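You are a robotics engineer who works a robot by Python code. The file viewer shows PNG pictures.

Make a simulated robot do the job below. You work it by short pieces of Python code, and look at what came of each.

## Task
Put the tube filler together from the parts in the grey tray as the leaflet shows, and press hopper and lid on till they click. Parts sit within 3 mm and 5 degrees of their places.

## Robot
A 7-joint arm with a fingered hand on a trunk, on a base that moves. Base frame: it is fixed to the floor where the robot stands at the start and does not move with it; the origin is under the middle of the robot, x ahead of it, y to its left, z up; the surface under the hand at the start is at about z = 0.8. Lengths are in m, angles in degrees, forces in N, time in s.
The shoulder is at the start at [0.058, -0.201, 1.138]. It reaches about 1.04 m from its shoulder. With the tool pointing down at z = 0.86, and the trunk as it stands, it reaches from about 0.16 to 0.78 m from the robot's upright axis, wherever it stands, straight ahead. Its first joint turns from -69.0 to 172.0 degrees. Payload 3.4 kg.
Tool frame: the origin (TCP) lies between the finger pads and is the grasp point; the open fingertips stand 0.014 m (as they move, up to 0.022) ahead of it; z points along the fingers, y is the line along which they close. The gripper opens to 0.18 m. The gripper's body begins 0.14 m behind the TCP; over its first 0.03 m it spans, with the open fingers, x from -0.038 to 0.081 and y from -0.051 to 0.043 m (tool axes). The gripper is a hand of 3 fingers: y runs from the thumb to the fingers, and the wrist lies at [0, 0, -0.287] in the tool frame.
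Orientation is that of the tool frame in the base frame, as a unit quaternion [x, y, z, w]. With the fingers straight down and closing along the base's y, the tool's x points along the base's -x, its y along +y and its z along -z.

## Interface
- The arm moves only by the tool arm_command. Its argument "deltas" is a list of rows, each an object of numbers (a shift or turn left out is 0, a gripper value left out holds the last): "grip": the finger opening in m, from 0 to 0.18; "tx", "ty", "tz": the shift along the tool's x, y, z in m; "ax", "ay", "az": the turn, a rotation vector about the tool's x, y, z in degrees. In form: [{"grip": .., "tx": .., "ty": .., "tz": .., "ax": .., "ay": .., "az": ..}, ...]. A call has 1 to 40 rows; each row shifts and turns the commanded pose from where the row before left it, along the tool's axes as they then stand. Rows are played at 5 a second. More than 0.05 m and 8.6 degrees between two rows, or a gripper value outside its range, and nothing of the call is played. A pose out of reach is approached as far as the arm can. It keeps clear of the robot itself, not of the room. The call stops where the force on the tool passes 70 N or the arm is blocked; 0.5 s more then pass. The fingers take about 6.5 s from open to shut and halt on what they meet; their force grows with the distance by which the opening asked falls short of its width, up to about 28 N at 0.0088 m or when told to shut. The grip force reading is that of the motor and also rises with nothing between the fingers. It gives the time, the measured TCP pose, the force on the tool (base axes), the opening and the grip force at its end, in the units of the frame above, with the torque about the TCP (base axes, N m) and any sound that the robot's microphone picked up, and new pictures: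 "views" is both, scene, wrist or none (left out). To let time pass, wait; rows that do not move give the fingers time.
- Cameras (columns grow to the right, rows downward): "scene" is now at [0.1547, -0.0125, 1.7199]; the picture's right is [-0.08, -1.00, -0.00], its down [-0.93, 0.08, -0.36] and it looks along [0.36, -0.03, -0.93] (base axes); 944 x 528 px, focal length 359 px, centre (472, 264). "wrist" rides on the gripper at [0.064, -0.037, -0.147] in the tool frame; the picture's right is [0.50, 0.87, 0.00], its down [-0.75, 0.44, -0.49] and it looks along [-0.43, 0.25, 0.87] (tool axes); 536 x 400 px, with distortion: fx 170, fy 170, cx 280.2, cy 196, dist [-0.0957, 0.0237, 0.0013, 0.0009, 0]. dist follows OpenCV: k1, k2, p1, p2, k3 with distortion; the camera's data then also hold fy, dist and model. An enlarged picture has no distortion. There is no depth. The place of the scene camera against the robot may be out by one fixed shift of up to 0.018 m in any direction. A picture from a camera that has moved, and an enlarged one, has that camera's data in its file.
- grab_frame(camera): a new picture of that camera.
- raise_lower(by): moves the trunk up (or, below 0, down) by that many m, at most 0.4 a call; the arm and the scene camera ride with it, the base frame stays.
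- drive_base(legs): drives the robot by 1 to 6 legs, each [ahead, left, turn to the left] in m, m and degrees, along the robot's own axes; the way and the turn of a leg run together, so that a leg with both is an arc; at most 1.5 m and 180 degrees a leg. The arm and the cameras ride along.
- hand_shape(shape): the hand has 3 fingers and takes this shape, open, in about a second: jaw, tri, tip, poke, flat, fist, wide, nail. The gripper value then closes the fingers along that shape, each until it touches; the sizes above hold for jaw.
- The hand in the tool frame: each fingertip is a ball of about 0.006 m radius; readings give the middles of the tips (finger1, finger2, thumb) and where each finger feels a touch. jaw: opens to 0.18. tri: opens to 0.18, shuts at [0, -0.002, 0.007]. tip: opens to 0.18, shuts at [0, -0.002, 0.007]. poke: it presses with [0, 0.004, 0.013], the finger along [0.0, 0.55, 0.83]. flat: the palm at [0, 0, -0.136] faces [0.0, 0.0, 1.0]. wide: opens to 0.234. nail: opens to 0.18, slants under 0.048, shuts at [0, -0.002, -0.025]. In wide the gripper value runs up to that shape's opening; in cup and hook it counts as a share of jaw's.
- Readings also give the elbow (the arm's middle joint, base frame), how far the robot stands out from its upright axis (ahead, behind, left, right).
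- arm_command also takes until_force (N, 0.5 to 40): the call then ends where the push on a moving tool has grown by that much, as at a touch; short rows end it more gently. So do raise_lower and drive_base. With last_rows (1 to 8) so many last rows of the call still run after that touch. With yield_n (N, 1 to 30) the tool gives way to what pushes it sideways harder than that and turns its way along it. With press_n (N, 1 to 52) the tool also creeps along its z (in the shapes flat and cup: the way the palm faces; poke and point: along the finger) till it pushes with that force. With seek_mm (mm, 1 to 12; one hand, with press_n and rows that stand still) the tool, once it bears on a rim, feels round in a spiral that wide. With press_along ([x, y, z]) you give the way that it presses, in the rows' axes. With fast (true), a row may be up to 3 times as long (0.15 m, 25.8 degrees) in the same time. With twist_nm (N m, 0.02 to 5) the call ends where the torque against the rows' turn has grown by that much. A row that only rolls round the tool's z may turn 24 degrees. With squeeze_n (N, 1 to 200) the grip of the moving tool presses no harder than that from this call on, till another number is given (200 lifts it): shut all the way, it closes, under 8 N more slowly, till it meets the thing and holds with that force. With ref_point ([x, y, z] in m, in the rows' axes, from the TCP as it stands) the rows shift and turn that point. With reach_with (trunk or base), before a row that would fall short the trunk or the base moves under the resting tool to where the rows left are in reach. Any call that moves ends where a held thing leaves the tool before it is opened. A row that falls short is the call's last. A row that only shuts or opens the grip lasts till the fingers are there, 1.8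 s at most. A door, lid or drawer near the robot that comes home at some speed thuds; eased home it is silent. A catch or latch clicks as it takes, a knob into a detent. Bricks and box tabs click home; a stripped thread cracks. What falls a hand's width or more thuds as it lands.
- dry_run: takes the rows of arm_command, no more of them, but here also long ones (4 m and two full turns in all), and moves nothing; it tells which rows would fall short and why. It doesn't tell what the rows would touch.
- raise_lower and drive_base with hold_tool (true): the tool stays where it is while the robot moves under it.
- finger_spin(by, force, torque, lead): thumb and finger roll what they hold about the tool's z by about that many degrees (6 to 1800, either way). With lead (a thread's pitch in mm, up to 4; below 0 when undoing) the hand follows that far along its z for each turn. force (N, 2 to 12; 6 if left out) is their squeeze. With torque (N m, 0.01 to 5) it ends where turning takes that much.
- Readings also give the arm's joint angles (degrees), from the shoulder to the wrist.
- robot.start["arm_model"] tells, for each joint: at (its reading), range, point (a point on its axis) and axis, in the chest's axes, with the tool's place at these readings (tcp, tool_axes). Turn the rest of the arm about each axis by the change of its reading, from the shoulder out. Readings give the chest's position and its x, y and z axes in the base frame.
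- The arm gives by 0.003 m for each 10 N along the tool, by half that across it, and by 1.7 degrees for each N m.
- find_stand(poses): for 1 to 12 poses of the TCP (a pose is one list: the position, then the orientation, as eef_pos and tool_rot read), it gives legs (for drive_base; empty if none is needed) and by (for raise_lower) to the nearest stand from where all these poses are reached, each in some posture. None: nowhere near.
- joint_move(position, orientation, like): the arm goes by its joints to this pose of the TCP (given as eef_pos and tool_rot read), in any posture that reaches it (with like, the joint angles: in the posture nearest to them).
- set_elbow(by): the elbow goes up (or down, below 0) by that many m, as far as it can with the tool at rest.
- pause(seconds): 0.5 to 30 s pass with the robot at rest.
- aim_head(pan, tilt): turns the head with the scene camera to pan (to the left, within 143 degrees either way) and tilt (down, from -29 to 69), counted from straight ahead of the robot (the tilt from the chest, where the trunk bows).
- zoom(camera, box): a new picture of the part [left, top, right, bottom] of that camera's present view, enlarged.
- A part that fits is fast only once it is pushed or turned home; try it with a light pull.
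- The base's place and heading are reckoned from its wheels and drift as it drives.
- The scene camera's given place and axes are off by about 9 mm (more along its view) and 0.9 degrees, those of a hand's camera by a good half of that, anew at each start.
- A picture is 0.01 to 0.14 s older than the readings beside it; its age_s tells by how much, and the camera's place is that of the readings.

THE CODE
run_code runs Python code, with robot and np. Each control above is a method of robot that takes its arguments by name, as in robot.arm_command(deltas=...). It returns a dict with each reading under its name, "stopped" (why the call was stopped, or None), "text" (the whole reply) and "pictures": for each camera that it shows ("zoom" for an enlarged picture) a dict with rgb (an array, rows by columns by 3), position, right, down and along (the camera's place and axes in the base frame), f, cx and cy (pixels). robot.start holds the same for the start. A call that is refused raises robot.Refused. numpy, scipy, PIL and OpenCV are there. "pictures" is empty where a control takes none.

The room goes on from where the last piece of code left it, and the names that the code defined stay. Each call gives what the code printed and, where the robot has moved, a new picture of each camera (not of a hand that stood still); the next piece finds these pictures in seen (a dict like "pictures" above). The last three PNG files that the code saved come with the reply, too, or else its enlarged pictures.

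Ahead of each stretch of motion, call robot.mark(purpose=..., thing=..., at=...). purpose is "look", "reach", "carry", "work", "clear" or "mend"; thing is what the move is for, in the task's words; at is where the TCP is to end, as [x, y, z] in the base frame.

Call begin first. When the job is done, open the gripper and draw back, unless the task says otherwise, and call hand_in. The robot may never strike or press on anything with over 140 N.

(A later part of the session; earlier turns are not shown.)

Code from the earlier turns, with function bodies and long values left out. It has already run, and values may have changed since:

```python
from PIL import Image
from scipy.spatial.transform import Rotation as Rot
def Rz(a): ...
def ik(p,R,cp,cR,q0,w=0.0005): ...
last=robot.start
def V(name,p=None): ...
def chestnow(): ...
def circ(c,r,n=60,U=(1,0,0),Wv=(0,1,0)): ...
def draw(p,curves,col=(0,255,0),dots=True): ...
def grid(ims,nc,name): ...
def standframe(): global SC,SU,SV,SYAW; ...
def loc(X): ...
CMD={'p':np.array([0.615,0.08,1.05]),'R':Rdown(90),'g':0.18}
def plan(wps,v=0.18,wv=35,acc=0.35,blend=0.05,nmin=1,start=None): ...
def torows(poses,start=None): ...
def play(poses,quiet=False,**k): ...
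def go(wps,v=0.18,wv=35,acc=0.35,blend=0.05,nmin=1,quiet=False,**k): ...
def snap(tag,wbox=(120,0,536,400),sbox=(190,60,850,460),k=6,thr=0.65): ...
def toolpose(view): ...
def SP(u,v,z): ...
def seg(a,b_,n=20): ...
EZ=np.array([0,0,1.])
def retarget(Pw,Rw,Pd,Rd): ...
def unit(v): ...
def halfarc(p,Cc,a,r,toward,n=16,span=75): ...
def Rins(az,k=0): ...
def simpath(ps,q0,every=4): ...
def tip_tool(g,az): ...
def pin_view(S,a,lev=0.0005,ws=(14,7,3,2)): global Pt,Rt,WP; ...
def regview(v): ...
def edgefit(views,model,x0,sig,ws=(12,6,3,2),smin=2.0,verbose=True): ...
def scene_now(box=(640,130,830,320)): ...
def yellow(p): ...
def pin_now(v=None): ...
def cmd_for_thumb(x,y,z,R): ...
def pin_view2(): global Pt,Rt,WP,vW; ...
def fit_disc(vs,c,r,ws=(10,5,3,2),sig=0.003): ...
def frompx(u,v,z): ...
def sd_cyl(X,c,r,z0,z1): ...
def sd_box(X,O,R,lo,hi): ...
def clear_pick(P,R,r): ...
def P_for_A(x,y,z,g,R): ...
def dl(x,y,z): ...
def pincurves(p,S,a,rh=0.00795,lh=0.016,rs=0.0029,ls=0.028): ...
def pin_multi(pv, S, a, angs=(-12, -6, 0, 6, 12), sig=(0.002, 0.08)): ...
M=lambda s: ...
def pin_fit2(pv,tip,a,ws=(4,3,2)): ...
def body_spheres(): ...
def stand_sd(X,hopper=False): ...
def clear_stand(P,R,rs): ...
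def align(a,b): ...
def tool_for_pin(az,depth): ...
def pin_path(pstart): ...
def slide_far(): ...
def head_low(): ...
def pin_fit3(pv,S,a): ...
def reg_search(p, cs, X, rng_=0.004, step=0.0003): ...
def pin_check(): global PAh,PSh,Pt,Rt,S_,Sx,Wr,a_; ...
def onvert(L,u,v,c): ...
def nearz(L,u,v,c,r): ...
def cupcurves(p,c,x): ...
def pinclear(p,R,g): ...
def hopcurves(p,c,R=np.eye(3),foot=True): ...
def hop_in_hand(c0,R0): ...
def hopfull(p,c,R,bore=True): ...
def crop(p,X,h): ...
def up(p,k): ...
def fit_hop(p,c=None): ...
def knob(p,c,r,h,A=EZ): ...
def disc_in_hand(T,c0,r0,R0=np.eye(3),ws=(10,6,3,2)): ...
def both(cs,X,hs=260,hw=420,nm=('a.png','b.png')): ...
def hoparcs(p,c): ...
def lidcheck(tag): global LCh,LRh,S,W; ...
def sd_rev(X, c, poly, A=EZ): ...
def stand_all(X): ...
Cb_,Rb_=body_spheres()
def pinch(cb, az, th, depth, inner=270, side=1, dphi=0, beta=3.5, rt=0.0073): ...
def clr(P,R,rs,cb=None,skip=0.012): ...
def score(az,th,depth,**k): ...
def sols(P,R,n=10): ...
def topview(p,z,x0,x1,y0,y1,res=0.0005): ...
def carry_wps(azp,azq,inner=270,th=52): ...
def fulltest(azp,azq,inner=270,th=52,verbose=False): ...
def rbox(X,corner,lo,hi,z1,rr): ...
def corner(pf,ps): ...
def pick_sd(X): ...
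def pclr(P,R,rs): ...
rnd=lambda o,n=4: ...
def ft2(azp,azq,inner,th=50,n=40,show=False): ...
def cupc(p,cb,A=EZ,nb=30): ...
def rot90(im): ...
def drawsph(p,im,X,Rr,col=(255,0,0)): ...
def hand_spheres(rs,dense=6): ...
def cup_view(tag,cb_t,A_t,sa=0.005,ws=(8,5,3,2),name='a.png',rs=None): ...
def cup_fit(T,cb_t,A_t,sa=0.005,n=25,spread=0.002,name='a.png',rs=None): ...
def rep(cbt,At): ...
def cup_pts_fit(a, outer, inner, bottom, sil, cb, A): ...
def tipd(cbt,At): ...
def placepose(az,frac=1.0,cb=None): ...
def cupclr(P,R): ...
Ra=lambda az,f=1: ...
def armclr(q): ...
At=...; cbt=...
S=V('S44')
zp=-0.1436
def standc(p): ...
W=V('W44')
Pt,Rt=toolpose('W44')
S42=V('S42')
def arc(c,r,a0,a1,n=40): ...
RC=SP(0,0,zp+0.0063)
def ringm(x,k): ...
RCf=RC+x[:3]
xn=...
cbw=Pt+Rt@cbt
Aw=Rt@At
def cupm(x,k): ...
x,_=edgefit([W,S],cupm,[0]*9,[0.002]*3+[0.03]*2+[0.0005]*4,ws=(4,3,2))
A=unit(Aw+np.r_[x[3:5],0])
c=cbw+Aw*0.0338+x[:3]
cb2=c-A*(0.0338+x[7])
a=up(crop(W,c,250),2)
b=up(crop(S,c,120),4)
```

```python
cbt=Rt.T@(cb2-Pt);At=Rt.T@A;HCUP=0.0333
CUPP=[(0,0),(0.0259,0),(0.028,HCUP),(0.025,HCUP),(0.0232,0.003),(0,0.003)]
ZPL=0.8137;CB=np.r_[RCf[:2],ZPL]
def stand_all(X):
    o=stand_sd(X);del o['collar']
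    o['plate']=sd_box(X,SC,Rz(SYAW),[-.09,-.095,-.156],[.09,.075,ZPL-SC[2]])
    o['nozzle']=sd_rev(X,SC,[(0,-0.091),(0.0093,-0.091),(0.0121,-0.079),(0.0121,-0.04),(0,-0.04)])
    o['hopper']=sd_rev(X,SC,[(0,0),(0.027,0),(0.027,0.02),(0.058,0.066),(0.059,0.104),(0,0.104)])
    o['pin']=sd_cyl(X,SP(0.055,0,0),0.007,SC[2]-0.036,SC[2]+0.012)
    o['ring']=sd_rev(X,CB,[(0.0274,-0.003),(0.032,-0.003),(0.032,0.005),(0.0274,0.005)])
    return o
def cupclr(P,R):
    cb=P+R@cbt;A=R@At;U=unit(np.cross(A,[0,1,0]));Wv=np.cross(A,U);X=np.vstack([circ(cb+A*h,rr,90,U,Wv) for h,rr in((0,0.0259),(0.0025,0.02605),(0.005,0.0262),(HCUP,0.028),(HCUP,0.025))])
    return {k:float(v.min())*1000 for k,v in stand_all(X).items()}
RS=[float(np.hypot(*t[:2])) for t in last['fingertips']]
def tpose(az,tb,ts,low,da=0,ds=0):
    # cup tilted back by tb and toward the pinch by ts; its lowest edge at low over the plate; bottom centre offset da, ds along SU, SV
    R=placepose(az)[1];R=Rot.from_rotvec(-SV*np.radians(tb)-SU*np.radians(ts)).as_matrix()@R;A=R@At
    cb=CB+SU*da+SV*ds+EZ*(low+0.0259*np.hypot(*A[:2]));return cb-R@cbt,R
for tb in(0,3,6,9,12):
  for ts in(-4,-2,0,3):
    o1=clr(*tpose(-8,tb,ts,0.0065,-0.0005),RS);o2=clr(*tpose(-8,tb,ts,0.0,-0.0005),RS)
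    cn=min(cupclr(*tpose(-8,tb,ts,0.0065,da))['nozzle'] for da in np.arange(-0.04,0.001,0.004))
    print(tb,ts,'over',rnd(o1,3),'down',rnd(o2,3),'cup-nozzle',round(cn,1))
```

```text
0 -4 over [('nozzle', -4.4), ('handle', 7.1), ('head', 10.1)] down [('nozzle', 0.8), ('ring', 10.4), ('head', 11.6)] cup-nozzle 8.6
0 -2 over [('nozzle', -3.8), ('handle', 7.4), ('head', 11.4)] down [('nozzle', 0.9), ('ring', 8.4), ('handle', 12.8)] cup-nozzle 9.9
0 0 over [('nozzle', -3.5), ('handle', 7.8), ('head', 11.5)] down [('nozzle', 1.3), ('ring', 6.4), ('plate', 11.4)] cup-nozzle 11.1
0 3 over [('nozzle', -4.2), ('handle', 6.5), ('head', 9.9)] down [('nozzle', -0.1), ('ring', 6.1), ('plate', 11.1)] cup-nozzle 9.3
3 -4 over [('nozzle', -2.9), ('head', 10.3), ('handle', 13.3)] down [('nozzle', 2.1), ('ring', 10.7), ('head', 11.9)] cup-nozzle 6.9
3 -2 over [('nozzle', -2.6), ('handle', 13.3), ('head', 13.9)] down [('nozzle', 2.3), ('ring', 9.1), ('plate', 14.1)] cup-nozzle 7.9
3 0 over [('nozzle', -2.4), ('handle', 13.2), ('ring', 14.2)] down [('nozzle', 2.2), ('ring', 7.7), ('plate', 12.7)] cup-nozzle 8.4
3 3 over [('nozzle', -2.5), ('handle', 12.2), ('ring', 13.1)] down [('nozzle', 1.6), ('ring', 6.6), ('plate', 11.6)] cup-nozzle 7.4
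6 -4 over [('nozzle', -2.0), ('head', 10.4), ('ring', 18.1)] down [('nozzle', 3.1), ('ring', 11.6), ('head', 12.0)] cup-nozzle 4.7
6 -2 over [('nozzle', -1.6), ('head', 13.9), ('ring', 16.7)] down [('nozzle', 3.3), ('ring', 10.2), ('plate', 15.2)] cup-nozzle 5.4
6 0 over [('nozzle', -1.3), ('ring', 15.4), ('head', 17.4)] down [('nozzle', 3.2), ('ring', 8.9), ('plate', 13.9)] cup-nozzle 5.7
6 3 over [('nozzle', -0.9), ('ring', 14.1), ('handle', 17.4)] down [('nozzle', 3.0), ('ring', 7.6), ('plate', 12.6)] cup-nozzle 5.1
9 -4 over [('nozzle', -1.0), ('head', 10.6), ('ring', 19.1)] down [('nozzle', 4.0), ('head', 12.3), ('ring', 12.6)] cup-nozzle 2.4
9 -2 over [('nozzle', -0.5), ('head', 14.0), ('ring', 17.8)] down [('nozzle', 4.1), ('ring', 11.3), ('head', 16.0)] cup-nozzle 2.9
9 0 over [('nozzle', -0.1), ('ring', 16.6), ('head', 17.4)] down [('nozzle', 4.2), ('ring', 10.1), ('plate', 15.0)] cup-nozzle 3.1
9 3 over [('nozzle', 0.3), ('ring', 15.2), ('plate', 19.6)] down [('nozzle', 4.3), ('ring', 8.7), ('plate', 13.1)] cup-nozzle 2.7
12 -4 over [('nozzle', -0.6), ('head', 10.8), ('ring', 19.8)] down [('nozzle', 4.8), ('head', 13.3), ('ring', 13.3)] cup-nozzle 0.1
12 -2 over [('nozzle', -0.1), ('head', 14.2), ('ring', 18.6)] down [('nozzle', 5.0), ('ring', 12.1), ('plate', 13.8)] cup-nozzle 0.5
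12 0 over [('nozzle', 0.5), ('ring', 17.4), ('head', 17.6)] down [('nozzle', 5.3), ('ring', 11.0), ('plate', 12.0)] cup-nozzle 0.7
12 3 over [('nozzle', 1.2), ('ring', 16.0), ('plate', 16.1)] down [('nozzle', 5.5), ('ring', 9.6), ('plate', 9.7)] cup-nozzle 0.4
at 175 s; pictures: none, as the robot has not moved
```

```python
from scipy.optimize import minimize
def hclr(P,R,rs,cb):
    Cs,Rr,ID=hand_spheres(rs,8);X=P+np.vstack([Cs,Cb_])@R.T;RR=np.r_[Rr,Rb_]
    o={k:float((v-RR).min())*1000 for k,v in stand_all(X).items()}
    d=sd_rev(X[:len(Cs)],cb,CUPP)-Rr
    for j in range(3): o['cup%d'%j]=float(d[ID==j].min())*1000
    return o
Pe,Re=tpose(-8,0,0,0,-0.001);cbe=CB-SU*0.001
RSt=Rz(SYAW)
for g in(0.010,0.014,0.018):
    rr=g/2+0.0064;print('g',g,'start',rnd(hclr(Pe,Re,rr,cbe),5))
    x=np.array([-3.,0.])
    for dz in(0,3,6,9,12,15,18,21):
        f=lambda x:-min(hclr(Pe+RSt@np.r_[x,dz]*1e-3,Re,rr,cbe).values())
        o=minimize(f,x,method='Nelder-Mead',options=dict(initial_simplex=[x,x+[-1.5,0],x+[0,-1.5]],xatol=0.1,fatol=0.02));x=o.x
        print('  ',dz,np.round(x,1),rnd(hclr(Pe+RSt@np.r_[x,dz]*1e-3,Re,rr,cbe),5))
```

```text
g 0.01 start [('cup2', -0.4), ('cup1', 0.3), ('nozzle', 1.5), ('ring', 1.6), ('cup0', 3.3)]
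   0 [-9.1 -1.3] [('cup1', 0.9), ('cup2', 0.9), ('cup0', 1.0), ('ring', 2.1), ('plate', 6.5)]
   3 [-9.1 -1.1] [('cup2', 0.9), ('cup1', 0.9), ('cup0', 1.0), ('ring', 5.0), ('nozzle', 5.8)]
   6 [-10.8  -1.6] [('cup1', 1.0), ('cup2', 1.0), ('cup0', 1.0), ('nozzle', 5.2), ('ring', 7.9)]
   9 [-11.4  -1.7] [('cup2', 1.0), ('cup1', 1.0), ('cup0', 2.4), ('nozzle', 3.3), ('ring', 10.9)]
   12 [-12.7  -1.6] [('cup1', 1.5), ('cup2', 1.5), ('nozzle', 2.3), ('cup0', 4.6), ('handle', 11.0)]
   15 [-14.3  -1.3] [('cup1', 2.3), ('cup2', 2.3), ('nozzle', 2.5), ('cup0', 7.3), ('handle', 9.7)]
   18 [-16.6  -0.9] [('cup2', 3.8), ('cup1', 3.8), ('nozzle', 3.8), ('handle', 8.4), ('cup0', 10.3)]
   21 [-19.4  -0.4] [('cup1', 5.8), ('cup2', 5.8), ('nozzle', 5.9), ('handle', 7.8), ('cup0', 13.4)]
g 0.014 start [('ring', 0.5), ('cup2', 0.6), ('nozzle', 1.6), ('cup1', 2.1), ('cup0', 4.8)]
   0 [-10.7  -0.9] [('cup1', 1.9), ('ring', 1.9), ('cup0', 2.6), ('cup2', 3.2), ('plate', 5.0)]
   3 [-9.4 -0.8] [('cup2', 2.5), ('cup1', 2.5), ('cup0', 2.6), ('ring', 4.2), ('nozzle', 5.7)]
   6 [-10.7  -1.2] [('cup2', 2.5), ('cup1', 2.5), ('cup0', 3.0), ('nozzle', 4.7), ('ring', 7.0)]
   9 [-11.3  -1.3] [('cup2', 2.5), ('cup1', 2.5), ('nozzle', 2.7), ('cup0', 4.5), ('ring', 9.9)]
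   12 [-14.3  -2.3] [('cup1', 2.9), ('nozzle', 2.9), ('cup2', 3.0), ('cup0', 5.9), ('handle', 11.8)]
   15 [-17.   -3.3] [('nozzle', 3.5), ('cup1', 3.5), ('cup2', 3.5), ('cup0', 8.1), ('handle', 11.1)]
   18 [-19.9  -4.1] [('cup1', 4.6), ('cup2', 4.6), ('nozzle', 4.6), ('cup0', 10.7), ('handle', 10.9)]
   21 [-23.2  -4.5] [('cup1', 6.3), ('nozzle', 6.4), ('cup2', 6.4), ('handle', 10.9), ('head', 12.1)]
g 0.018 start [('ring', -0.5), ('cup2', 1.5), ('nozzle', 1.9), ('plate', 3.5), ('cup1', 3.9)]
   0 [-10.1   0.7] [('ring', 2.5), ('cup1', 2.5), ('plate', 3.5), ('cup0', 5.4), ('cup2', 5.6)]
   3 [-10.5  -0.7] [('ring', 3.8), ('cup1', 3.8), ('cup0', 4.2), ('cup2', 4.3), ('nozzle', 6.3)]
   6 [-10.5  -0.8] [('cup2', 4.0), ('cup1', 4.0), ('nozzle', 4.2), ('cup0', 5.1), ('ring', 6.3)]
   9 [-13.8  -2.7] [('cup2', 3.9), ('cup1', 3.9), ('nozzle', 4.0), ('cup0', 5.2), ('ring', 9.0)]
   12 [-16.5  -4.2] [('cup2', 4.1), ('cup1', 4.1), ('nozzle', 4.1), ('cup0', 6.6), ('ring', 12.0)]
   15 [-19.2  -5.8] [('cup1', 4.3), ('nozzle', 4.3), ('cup2', 4.4), ('cup0', 8.6), ('handle', 13.1)]
   18 [-21.5  -4.7] [('cup1', 5.0), ('nozzle', 5.0), ('cup2', 6.6), ('cup0', 12.1), ('handle', 12.3)]
   21 [-24.3  -3.8] [('cup1', 6.6), ('nozzle', 6.6), ('cup2', 9.0), ('handle', 11.6), ('head', 13.8)]
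at 175 s; pictures: none, as the robot has not moved
```

```python
w1=retarget(Pt,Rt,*tpose(-8,1,-0.5,0.0085,-0.041));w2=retarget(Pt,Rt,*tpose(-8,5,0,0.0072,-0.011))
wps=[(w1[0],w1[1],None),(w2[0],w2[1],None)]
ps=plan(wps,v=0.03,wv=10,blend=0.01);t=robot.dry_run(deltas=torows(ps))['text'];print(len(ps),t)
cp,cR=chestnow();q=ik(*w2,cp,cR,np.array(last['joint angles'],float))[0];print(armclr(q)[0])
robot.mark(purpose='carry',thing='cup',at=list(tpose(-8,0,0,0)[0]))
r=play(ps,until_force=3)
def cupnow(tag,names=('a.png',)):
    global W,S,Pt,Rt,cbt,At,RS
    snap(tag,wbox=(190,100,430,290));regview('S'+tag);regview('W'+tag);S=V('S'+tag);W=V('W'+tag);Pt,Rt=toolpose('W'+tag)
    print('true-cmd',(Pt-CMD['p'])*1000)
    RS=[float(np.hypot(*t[:2])) for t in last['fingertips']]
    cbw=Pt+Rt@cbt;Aw=Rt@At
    def cupm(x,k):
        A=unit(Aw+np.r_[x[3:5],0]);c=cbw+Aw*HCUP+x[:3];U=unit(np.cross(A,[0.01,1,0.02]));Wv=np.cross(A,U);p=(W,S)[k]
        return [circ(c,0.028,80,U,Wv),circ(c,0.0249,80,U,Wv),halfarc(p,c-A*HCUP,A,0.0259,True,50,70)]
    x,_=edgefit([W,S],cupm,[0]*5,[0.002]*3+[0.03]*2,ws=(4,3,2));print(np.round(x*1000,2))
    A=unit(Aw+np.r_[x[3:5],0]);c=cbw+Aw*HCUP+x[:3];cb=c-A*HCUP;cbt=Rt.T@(cb-Pt);At=Rt.T@A
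    print('cup bottom - seat (u,v,z)',np.round(RSt.T@(cb-CB)*1000,2),'tilt',np.round(np.degrees(RSt.T@A)[:2],2),rnd(clr(Pt,Rt,RS),3),rnd(cupclr(Pt,Rt),3))
    ex=[circ(RCf,0.0274,70),circ(RCf,0.032,70),circ(SP(0,0,-0.091),0.0093,30)]
    a=up(crop(W,c,260),1.6);b=up(crop(S,c,104),4)
    grid([rot90(draw(a,cupm(x,0)+ex)),draw(b,cupm(x,1)+ex)],2,names[0]);return cb,A
cb,A=cupnow('45');print(armclr(np.array(last['joint angles'],float))[0])
```

```text
8 every row is in reach
fingertips at the last pose, as now bent (base frame): [[0.48, 0.438, 0.852], [0.475, 0.427, 0.85], [0.475, 0.439, 0.845]]
[('hopper', 120.4), ('handle', 143.7)]
time: 177.5
eef_pos: [0.4716, 0.4376, 0.8519]
tool_rot: [0.778, 0.42, 0.338, 0.321]
ft_force: [0.1, 0.2, -0.1]
wrist_torque: [0.01, -0.02, 0.02]
finger_gap: 0.0007
finger_force: 6.3
shape: jaw
fingertips: [[0.003, 0.0029, 0.0071], [-0.009, 0.0044, 0.0073], [-0.0005, -0.0046, 0.007]]
touch: [-, [-0.0055, 0.003, 0.0071], -]
joint angles: [117.6, -18.0, -119.8, 93.5, -107.2, 97.4, -19.3]
elbow: [0.3819, 0.2667, 1.2434]
joints allow a turn about the tool's z of: [200.0, -150.0]
stopped None | cmd [0.4701 0.4383 0.8504] err mm [ 1.5 -0.7  1.5] deg [-0.19 -0.02  0.32] chest [0.0264, 0.2119, 1.1392]
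W 4
S 77
reg S45 77 [-0.02  0.04 -0.   -0.   -0.   -0.  ] 0.05
reg W45 4 [ 0.05  0.17 -0.21 -0.05  0.02 -0.01] 0.13
true-cmd [ 0.5358 -0.4638  1.056 ]
edgefit n [133, 54] med 0.31 inl 0.74 sd [0.08 0.12 0.07 1.56 1.98]
[ 0.02 -0.11 -0.11  2.27 -0.05]
cup bottom - seat (u,v,z) [-11.75   1.48   8.73] tilt [-4.98  0.02] [('nozzle', 6.7), ('ring', 15.4), ('head', 18.9)] [('ring', 2.6), ('plate', 6.5), ('nozzle', 6.9)]
[('hopper', 123.5), ('handle', 146.6)]
at 178 s; pictures: scene, wrist, a.png
```

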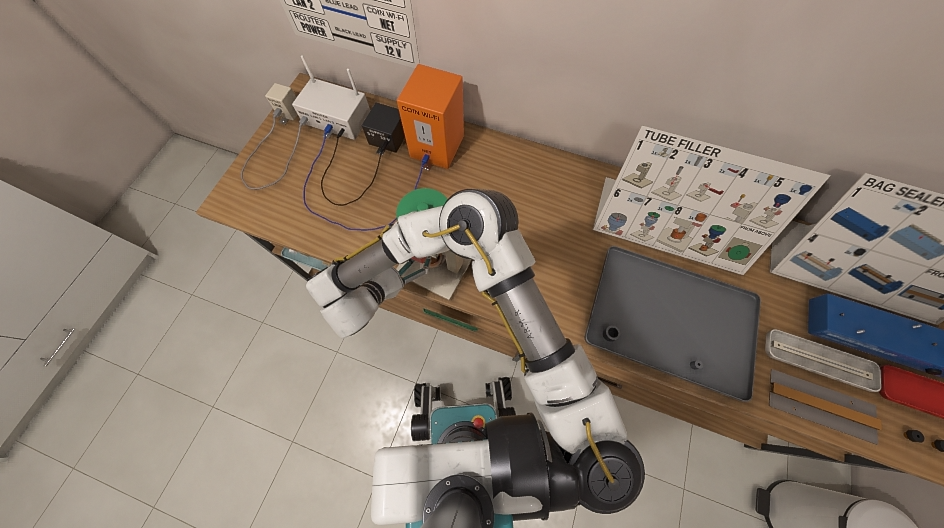

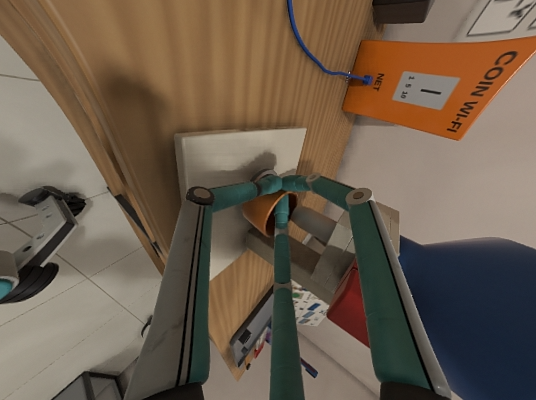

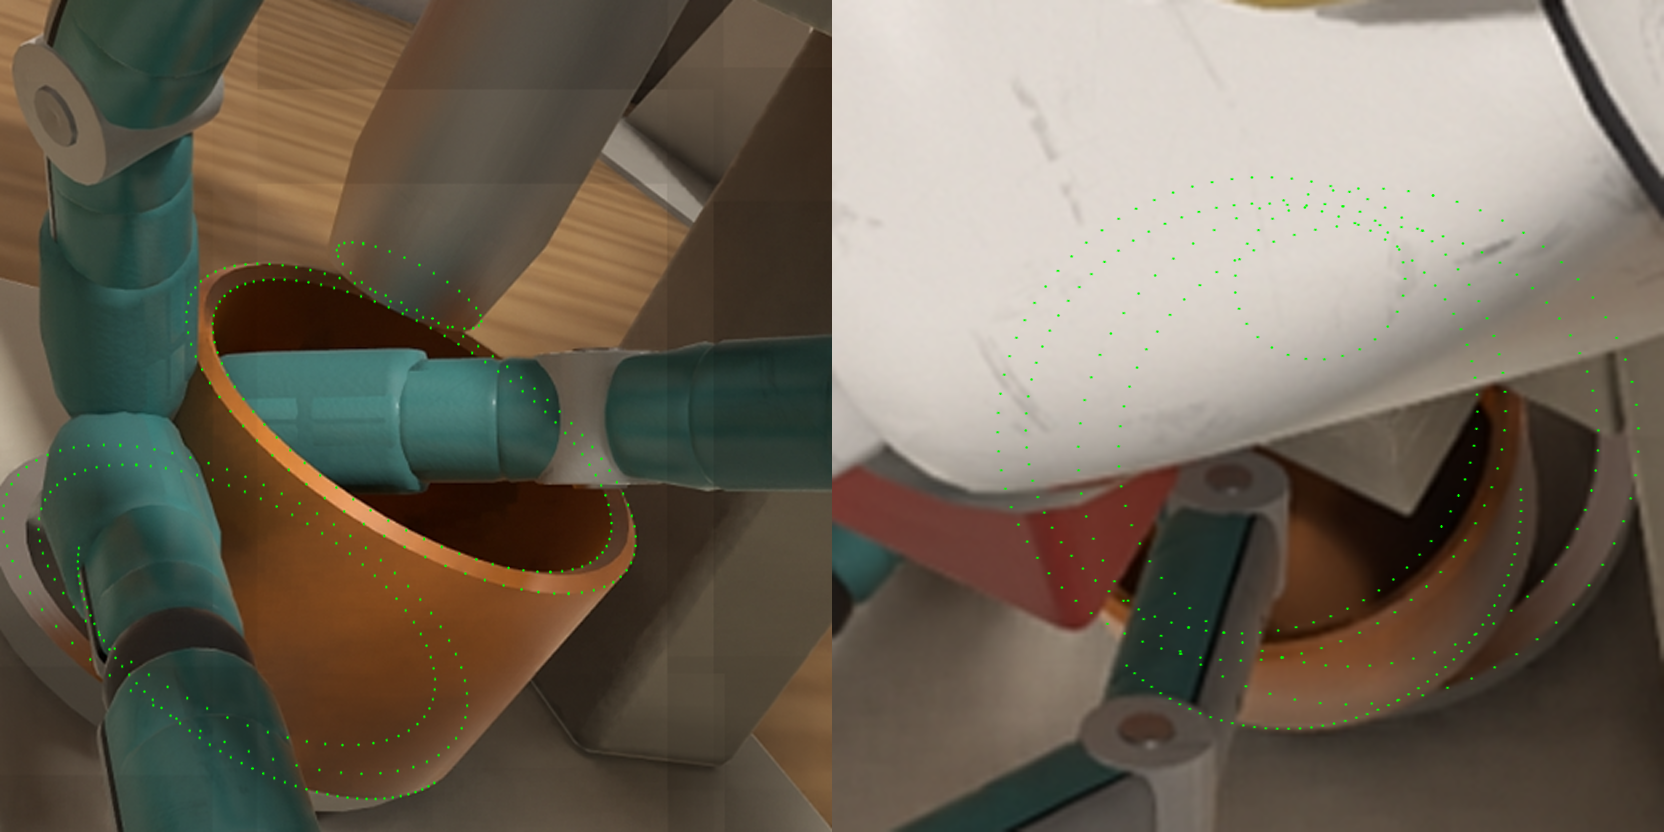

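```python
W44=V('W44');zq=ZPL-SC[2]
def lines(e):
    return [seg(SP(.09+e[0],0.02,zq),SP(.09+e[0],.07,zq),25),seg(SP(-.085,.075+e[1],-0.1559),SP(.085,.075+e[1],-0.1559),40),seg(SP(-.09+e[2],0.03,-0.1559),SP(-.09+e[2],.07,-0.1559),20),seg(SP(-.085,-.095+e[3],zq),SP(-.03,-.095+e[3],zq),20),seg(SP(.018+e[4],-.05+e[4],-0.05),SP(.018+e[4],-.05+e[4],-0.10),20)]
E,_=edgefit([W44],lambda x,k:lines(x),[0]*5,[0.002]*5,ws=(6,4,2));print(E*1000)
def standfeat(p): return lines(E)+[arc(RCf,0.0274,75,135,20),arc(RCf,0.032,70,135,20),halfarc(p,np.r_[SC[:2],0.8647],EZ,0.00935,True,20,80)]
def cupnow2(tag,d0=(0,0,0),new=True,ws=(8,5,3,2),name='a.png',sc=0.002):
    global W,S,Pt,Rt,cbt,At,RS
    if new: snap(tag,wbox=(160,100,430,290));regview('S'+tag)
    S=V('S'+tag);W=V('W'+tag);Pt,Rt=toolpose('W'+tag)
    d,_=edgefit([W],lambda x,k:[c-x for c in standfeat(W)],d0,[0.002]*3,ws=(12,)+ws);print('d',d*1000)
    W['position']=W['position']+d;Pt=Pt+d
    RS=[float(np.hypot(*t[:2])) for t in last['fingertips']]
    cbw=Pt+Rt@cbt;Aw=Rt@At
    def cupm(x,k):
        A=unit(Aw+np.r_[x[3:5],0]);c=cbw+Aw*HCUP+x[:3];U=unit(np.cross(A,[0.01,1,0.02]));Wv=np.cross(A,U);p=(W,S)[k]
        if k==1: return [halfarc(p,c,A,0.028,True,50,85),halfarc(p,c,A,0.0249,True,50,85),halfarc(p,c-A*HCUP,A,0.0259,True,50,70)]
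        return [circ(c,0.028,80,U,Wv),circ(c,0.0249,80,U,Wv),halfarc(p,c-A*HCUP,A,0.0259,True,50,70)]
    x,_=edgefit([W,S],cupm,[0]*5,[sc]*3+[0.03]*2,ws=ws[1:]);print(np.round(x*1000,2))
    A=unit(Aw+np.r_[x[3:5],0]);c=cbw+Aw*HCUP+x[:3];cb=c-A*HCUP;cbt=Rt.T@(cb-Pt);At=Rt.T@A
    print('true-cmd',(Pt-CMD['p'])*1000)
    print('cup bottom - seat (u,v,z)',np.round(RSt.T@(cb-CB)*1000,2),'tilt',np.round(np.degrees(RSt.T@A)[:2],2),rnd(clr(Pt,Rt,RS),3),rnd(cupclr(Pt,Rt),3))
    a=up(crop(W,c,340),1.25);b=up(crop(S,c,104),4)
    grid([rot90(draw(a,cupm(x,0)+standfeat(W))),draw(b,cupm(x,1)+[arc(RCf,0.0274,150,300),arc(RCf,0.032,150,300)])],2,name);return cb,A
cb,A=cupnow2('45',(0,-0.0015,0),new=False)
```

```text
edgefit n [115] med 0.17 inl 0.94 sd [0.16 0.04 0.08 0.12 0.05]
[-1.4447 -0.8018 -0.0358  1.0546 -0.8295]
edgefit n [144] med 0.36 inl 0.95 sd [0.11 0.06 0.07]
d [ 0.2608 -1.6472  0.3665]
edgefit n [132, 92] med 0.21 inl 0.87 sd [0.06 0.07 0.05 1.58 1.79]
[ 0.06 -0.12 -0.06  0.29  0.49]
true-cmd [ 0.7966 -2.1111  1.4225]
cup bottom - seat (u,v,z) [-11.03  -0.18   9.04] tilt [-4.97  0.05] [('nozzle', 5.6), ('ring', 15.6), ('head', 17.3)] [('ring', 3.0), ('plate', 6.8), ('nozzle', 6.8)]
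at 178 s; pictures: a.png
```

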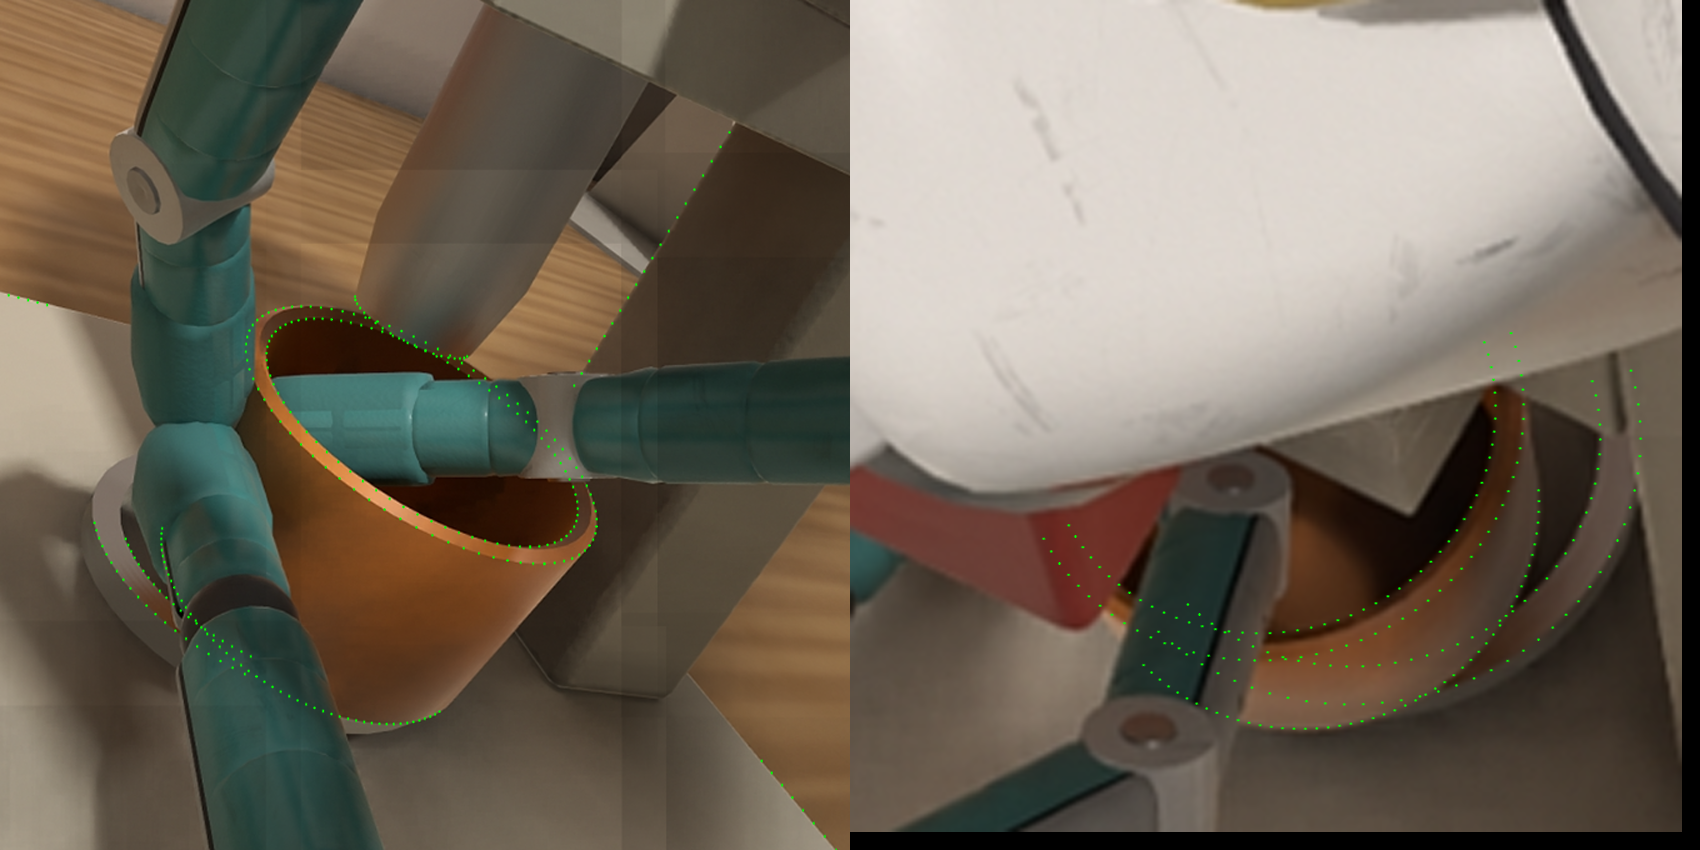

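```python
tg=tpose(-8,8.5,0,0.0054,-0.0006,0.0003);print(rnd(clr(*tg,RS),3),rnd(cupclr(*tg),3))
w=retarget(Pt,Rt,*tg)
r=go([(w[0],w[1],None)],v=0.015,wv=6,nmin=3,until_force=3)
cb,A=cupnow2('46',(0,-0.0012,0))
```

```text
[('nozzle', 0.5), ('ring', 15.5), ('head', 18.2)] [('ring', 1.2), ('plate', 5.4), ('nozzle', 11.3)]
time: 179.0
eef_pos: [0.4807, 0.4367, 0.8521]
tool_rot: [0.768, 0.409, 0.359, 0.339]
ft_force: [-0.3, -0.5, -0.6]
wrist_torque: [0.01, 0.05, -0.02]
finger_gap: 0.0007
finger_force: 5.6
shape: jaw
fingertips: [[0.003, 0.0029, 0.0071], [-0.009, 0.0044, 0.0073], [-0.0005, -0.0046, 0.007]]
touch: [-, [-0.0045, 0.0023, 0.0078], -]
joint angles: [117.2, -19.8, -121.7, 92.4, -108.5, 98.7, -17.9]
elbow: [0.3748, 0.2765, 1.2398]
joints allow a turn about the tool's z of: [200.0, -150.0]
stopped None | cmd [0.4788 0.4367 0.85  ] err mm [1.9 0.  2.1] deg [ 0.01 -0.1   0.13] chest [0.0263, 0.212, 1.1392]
W 2
S 77
reg S46 77 [ 0.02  0.07  0.05 -0.   -0.01  0.  ] 0.05
edgefit n [132] med 0.39 inl 0.75 sd [0.08 0.05 0.06]
d [-0.9503 -0.7552 -0.2347]
edgefit n [128, 105] med 0.26 inl 0.81 sd [0.07 0.08 0.05 1.7  2.03]
[-0.04 -0.1   0.02 -0.06  2.07]
true-cmd [-0.1327 -1.072   1.2747]
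cup bottom - seat (u,v,z) [-1.76  0.99  8.93] tilt [-8.45 -0.04] [('nozzle', 1.7), ('ring', 15.3), ('head', 18.9)] [('ring', 0.1), ('plate', 5.1), ('nozzle', 10.4)]
at 179 s; pictures: scene, wrist, a.png
```

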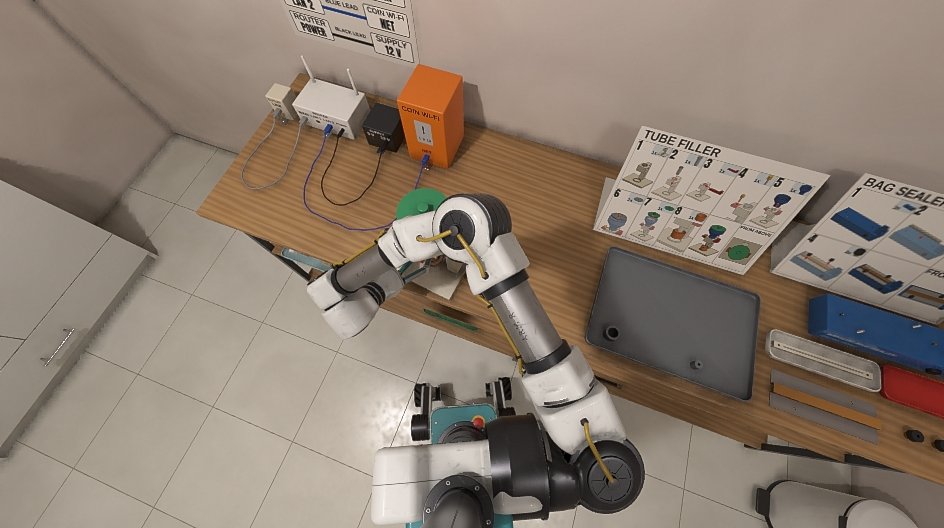

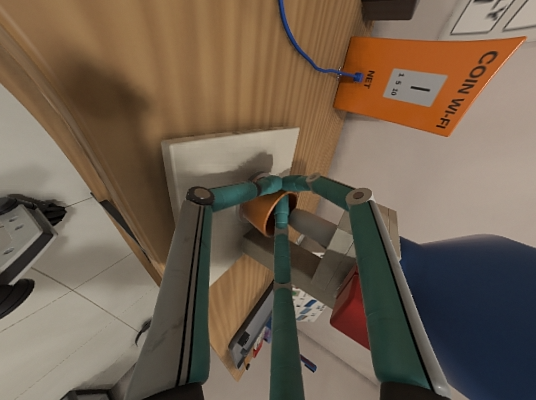

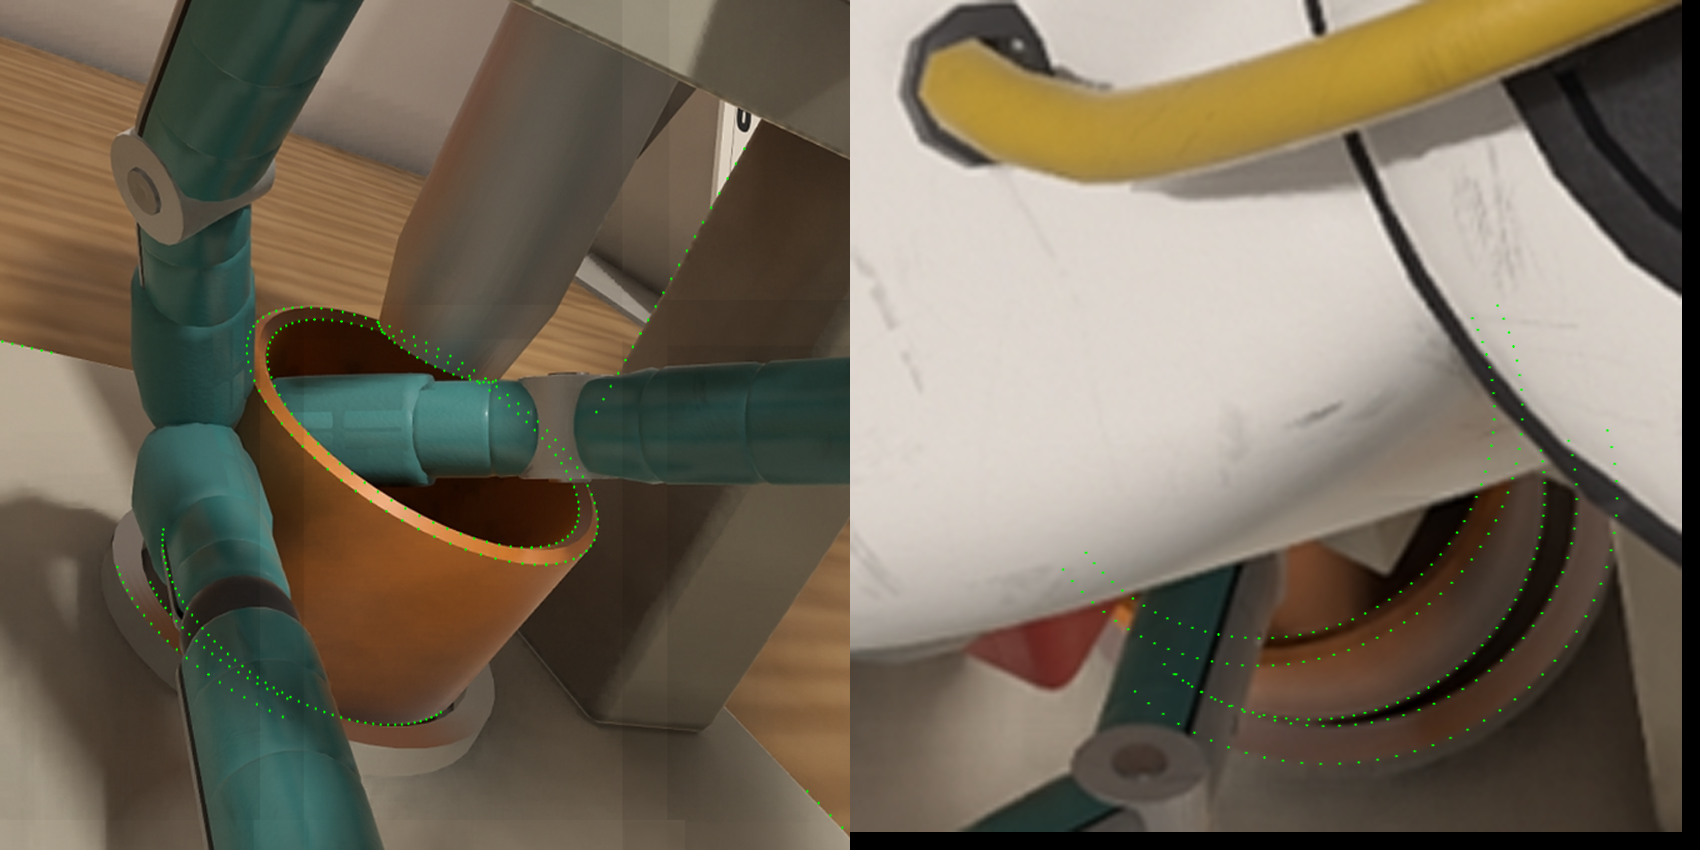

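```python
tgs=[tpose(-8,8.5,0,0.0047,-0.0002,0.0002),tpose(-8,6,0,0.001,0.0,0.0002),tpose(-8,1,0,0.0,-0.0003,0.0002)]
for tg in tgs: print(rnd(clr(*tg,RS),2),rnd(cupclr(*tg),2))
wps=[retarget(Pt,Rt,*tg)+(None,) for tg in tgs]
ps=[(wps[0][0],wps[0][1],0.0)]+plan(wps[1:],v=0.008,wv=5,blend=0.002,start=dict(p=wps[0][0],R=wps[0][1],g=0.0));print(len(ps),robot.dry_run(deltas=torows(ps))['text'])
r=play(ps,until_force=3)
cb,A=cupnow2('47',(-0.0005,-0.001,0))
```

```text
[('nozzle', 0.6), ('ring', 14.9)] [('ring', 1.5), ('plate', 4.7)]
[('nozzle', 2.1), ('ring', 10.2)] [('plate', 1.0), ('ring', 1.1)]
[('nozzle', 1.3), ('ring', 7.1)] [('plate', 0.0), ('ring', 0.8)]
10 every row is in reach
fingertips at the last pose, as now bent (base frame): [[0.493, 0.434, 0.844], [0.488, 0.424, 0.842], [0.488, 0.436, 0.837]]
time: 181.6
eef_pos: [0.4845, 0.4361, 0.8471]
tool_rot: [0.793, 0.427, 0.316, 0.299]
ft_force: [-0.2, 0.1, 0.4]
wrist_torque: [0.0, 0.0, 0.01]
finger_gap: 0.0007
finger_force: 6.3
shape: jaw
fingertips: [[0.003, 0.0029, 0.0071], [-0.009, 0.0044, 0.0073], [-0.0005, -0.0046, 0.007]]
touch: [-, [-0.0045, 0.0034, 0.0073], -]
joint angles: [117.3, -14.3, -119.3, 93.6, -107.0, 94.0, -22.1]
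elbow: [0.3993, 0.2445, 1.2455]
joints allow a turn about the tool's z of: [200.0, -150.0]
stopped None | cmd [0.4835 0.4347 0.8426] err mm [1.  1.4 4.5] deg [ 0.08 -0.    0.32] chest [0.0265, 0.2118, 1.1392]
W 0
S 77
reg S47 77 [-0.02  0.05  0.07 -0.   -0.   -0.  ] 0.05
edgefit n [130] med 0.36 inl 0.92 sd [0.03 0.04 0.06]
d [-0.4772 -0.2278 -0.3703]
edgefit n [131, 76] med 0.54 inl 0.74 sd [0.08 0.11 0.07 1.82 2.06]
[ 0.14 -0.07 -0.04 -2.83  2.15]
true-cmd [-0.7821 -0.8203  3.1939]
cup bottom - seat (u,v,z) [-0.78  0.27  2.32] tilt [-1.12  0.01] [('nozzle', 0.4), ('ring', 9.1), ('handle', 13.6)] [('ring', 0.5), ('plate', 1.8), ('table', 15.8)]
at 182 s; pictures: scene, wrist, a.png
```

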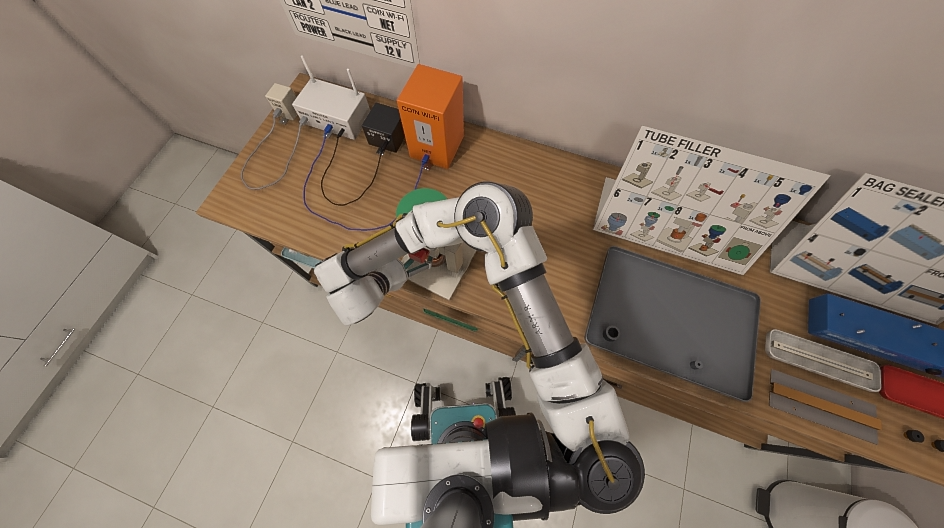

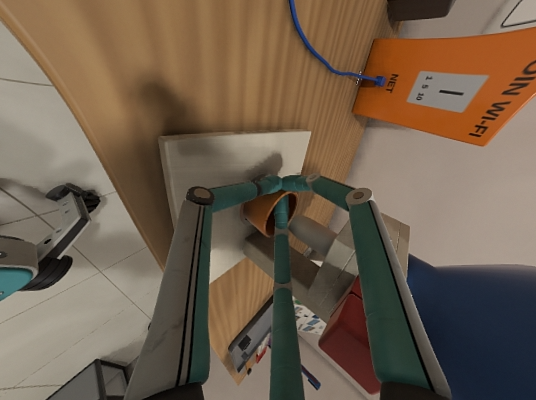

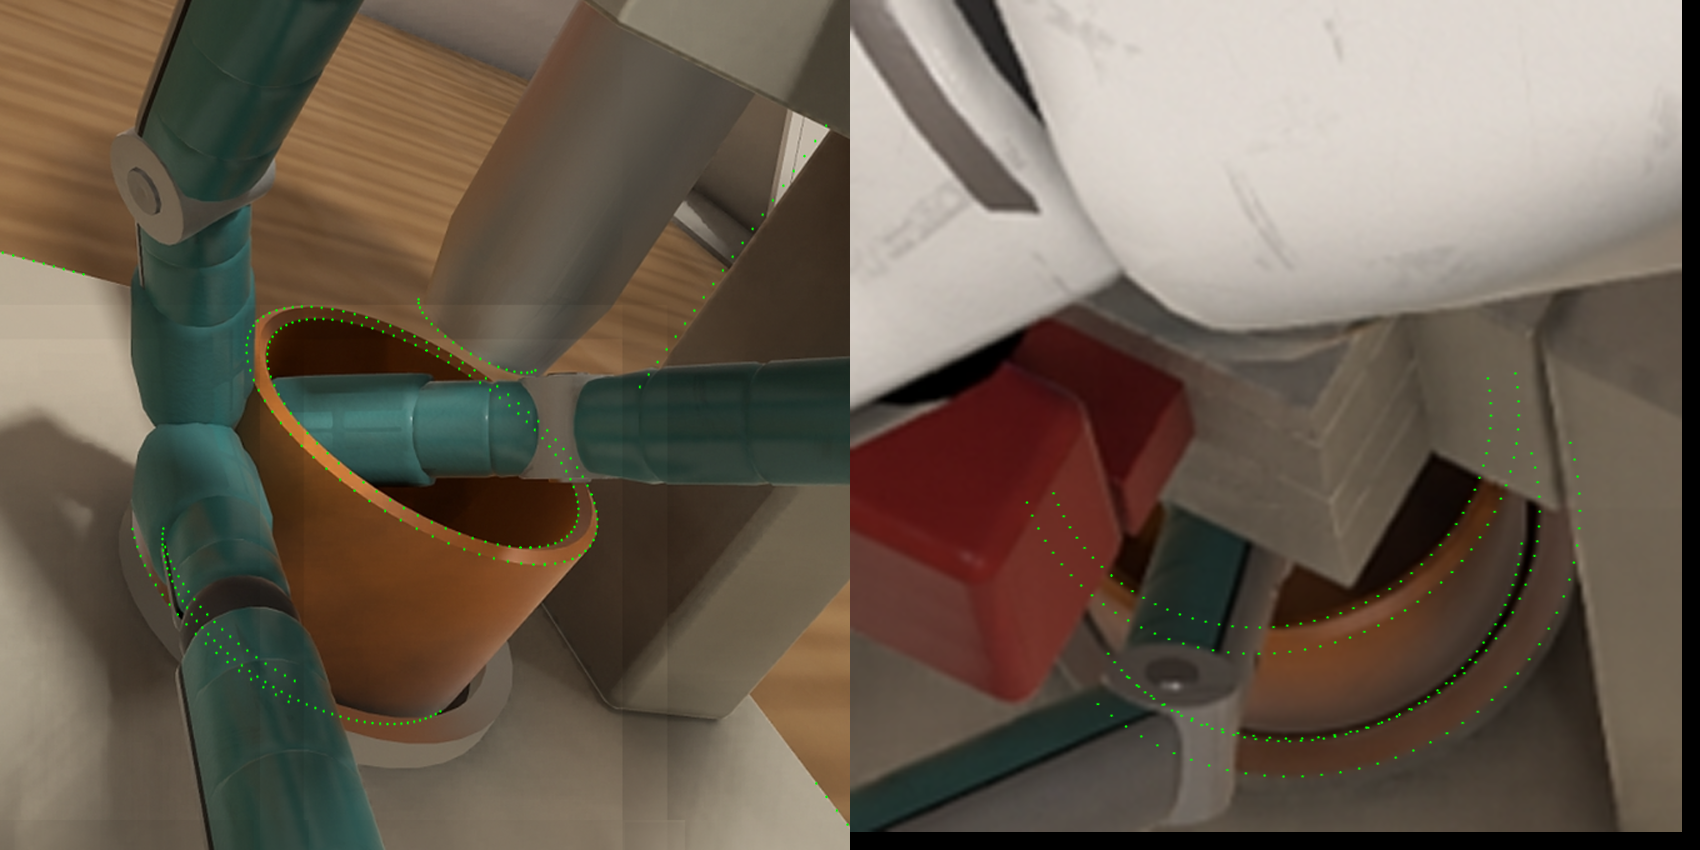

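```python
p1=CMD['p']-EZ*0.0023
r=go([(p1,None,None)],v=0.008,nmin=2,until_force=3)
cb,A=cupnow2('48',(-0.0005,-0.001,0))
d=RSt@np.array([-1,-0.25,0.75])
for s,g in((0,0.014),(0.004,0.015),(0.008,0.016),(0.012,0.017),(0.016,0.018),(0.022,0.018),(0.03,0.018),(0.04,0.018),(0.06,0.02)):
    print(s,rnd(hclr(Pt+d*s,Rt,g/2+0.0064,cb),5))
```

```text
time: 182.3
eef_pos: [0.4852, 0.4346, 0.8452]
tool_rot: [0.792, 0.428, 0.316, 0.298]
ft_force: [0.3, 0.6, 0.0]
wrist_torque: [-0.03, -0.01, 0.04]
finger_gap: 0.0006
finger_force: 6.0
shape: jaw
fingertips: [[0.003, 0.0029, 0.0071], [-0.009, 0.0044, 0.0073], [-0.0005, -0.0046, 0.007]]
touch: [-, [-0.0052, 0.0021, 0.0069], -]
joint angles: [117.2, -14.3, -119.4, 93.7, -107.1, 93.9, -22.0]
elbow: [0.3997, 0.2438, 1.2435]
joints allow a turn about the tool's z of: [200.0, -150.0]
stopped None | cmd [0.4835 0.4347 0.8403] err mm [ 1.7 -0.1  4.9] deg [0.1  0.04 0.49] chest [0.0265, 0.2117, 1.1392]
W 0
S 77
reg S48 77 [ 0.08  0.03  0.09  0.   -0.01 -0.  ] 0.05
edgefit n [125] med 0.28 inl 0.9 sd [0.03 0.05 0.06]
d [-0.3194 -0.839   0.5956]
edgefit n [127, 78] med 0.4 inl 0.74 sd [0.09 0.11 0.07 1.7  1.98]
[-0.01  0.34  0.64 17.42 -0.11]
true-cmd [-0.4185 -1.4971  3.7933]
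cup bottom - seat (u,v,z) [-0.9  -0.09  1.24] tilt [-0.08  0.22] [('nozzle', 1.3), ('ring', 7.4), ('plate', 12.4)] [('ring', 0.4), ('plate', 1.1), ('table', 15.1)]
0 [('cup2', 0.8), ('ring', 1.3), ('nozzle', 1.4), ('cup1', 1.9), ('cup0', 4.9)]
0.004 [('cup2', 0.9), ('nozzle', 1.6), ('cup0', 3.5), ('ring', 3.9), ('cup1', 4.1)]
0.008 [('cup2', 1.5), ('nozzle', 2.2), ('cup0', 3.3), ('cup1', 5.0), ('ring', 6.7)]
0.012 [('nozzle', 2.3), ('cup2', 2.6), ('cup0', 4.6), ('cup1', 4.6), ('ring', 9.6)]
0.016 [('nozzle', 3.3), ('cup1', 3.9), ('cup2', 4.2), ('cup0', 6.8), ('ring', 12.7)]
0.022 [('cup1', 3.2), ('nozzle', 5.6), ('cup2', 6.7), ('cup0', 10.5), ('head', 12.9)]
0.03 [('cup1', 7.4), ('head', 9.4), ('nozzle', 10.3), ('cup2', 11.1), ('cup0', 16.6)]
0.04 [('head', 5.9), ('cup1', 16.2), ('nozzle', 18.0), ('handle', 18.2), ('cup2', 19.3)]
0.06 [('head', 11.8), ('handle', 17.9), ('slide', 21.0), ('nozzle', 36.5), ('cup1', 39.1)]
at 182 s; pictures: scene, wrist, a.png
```

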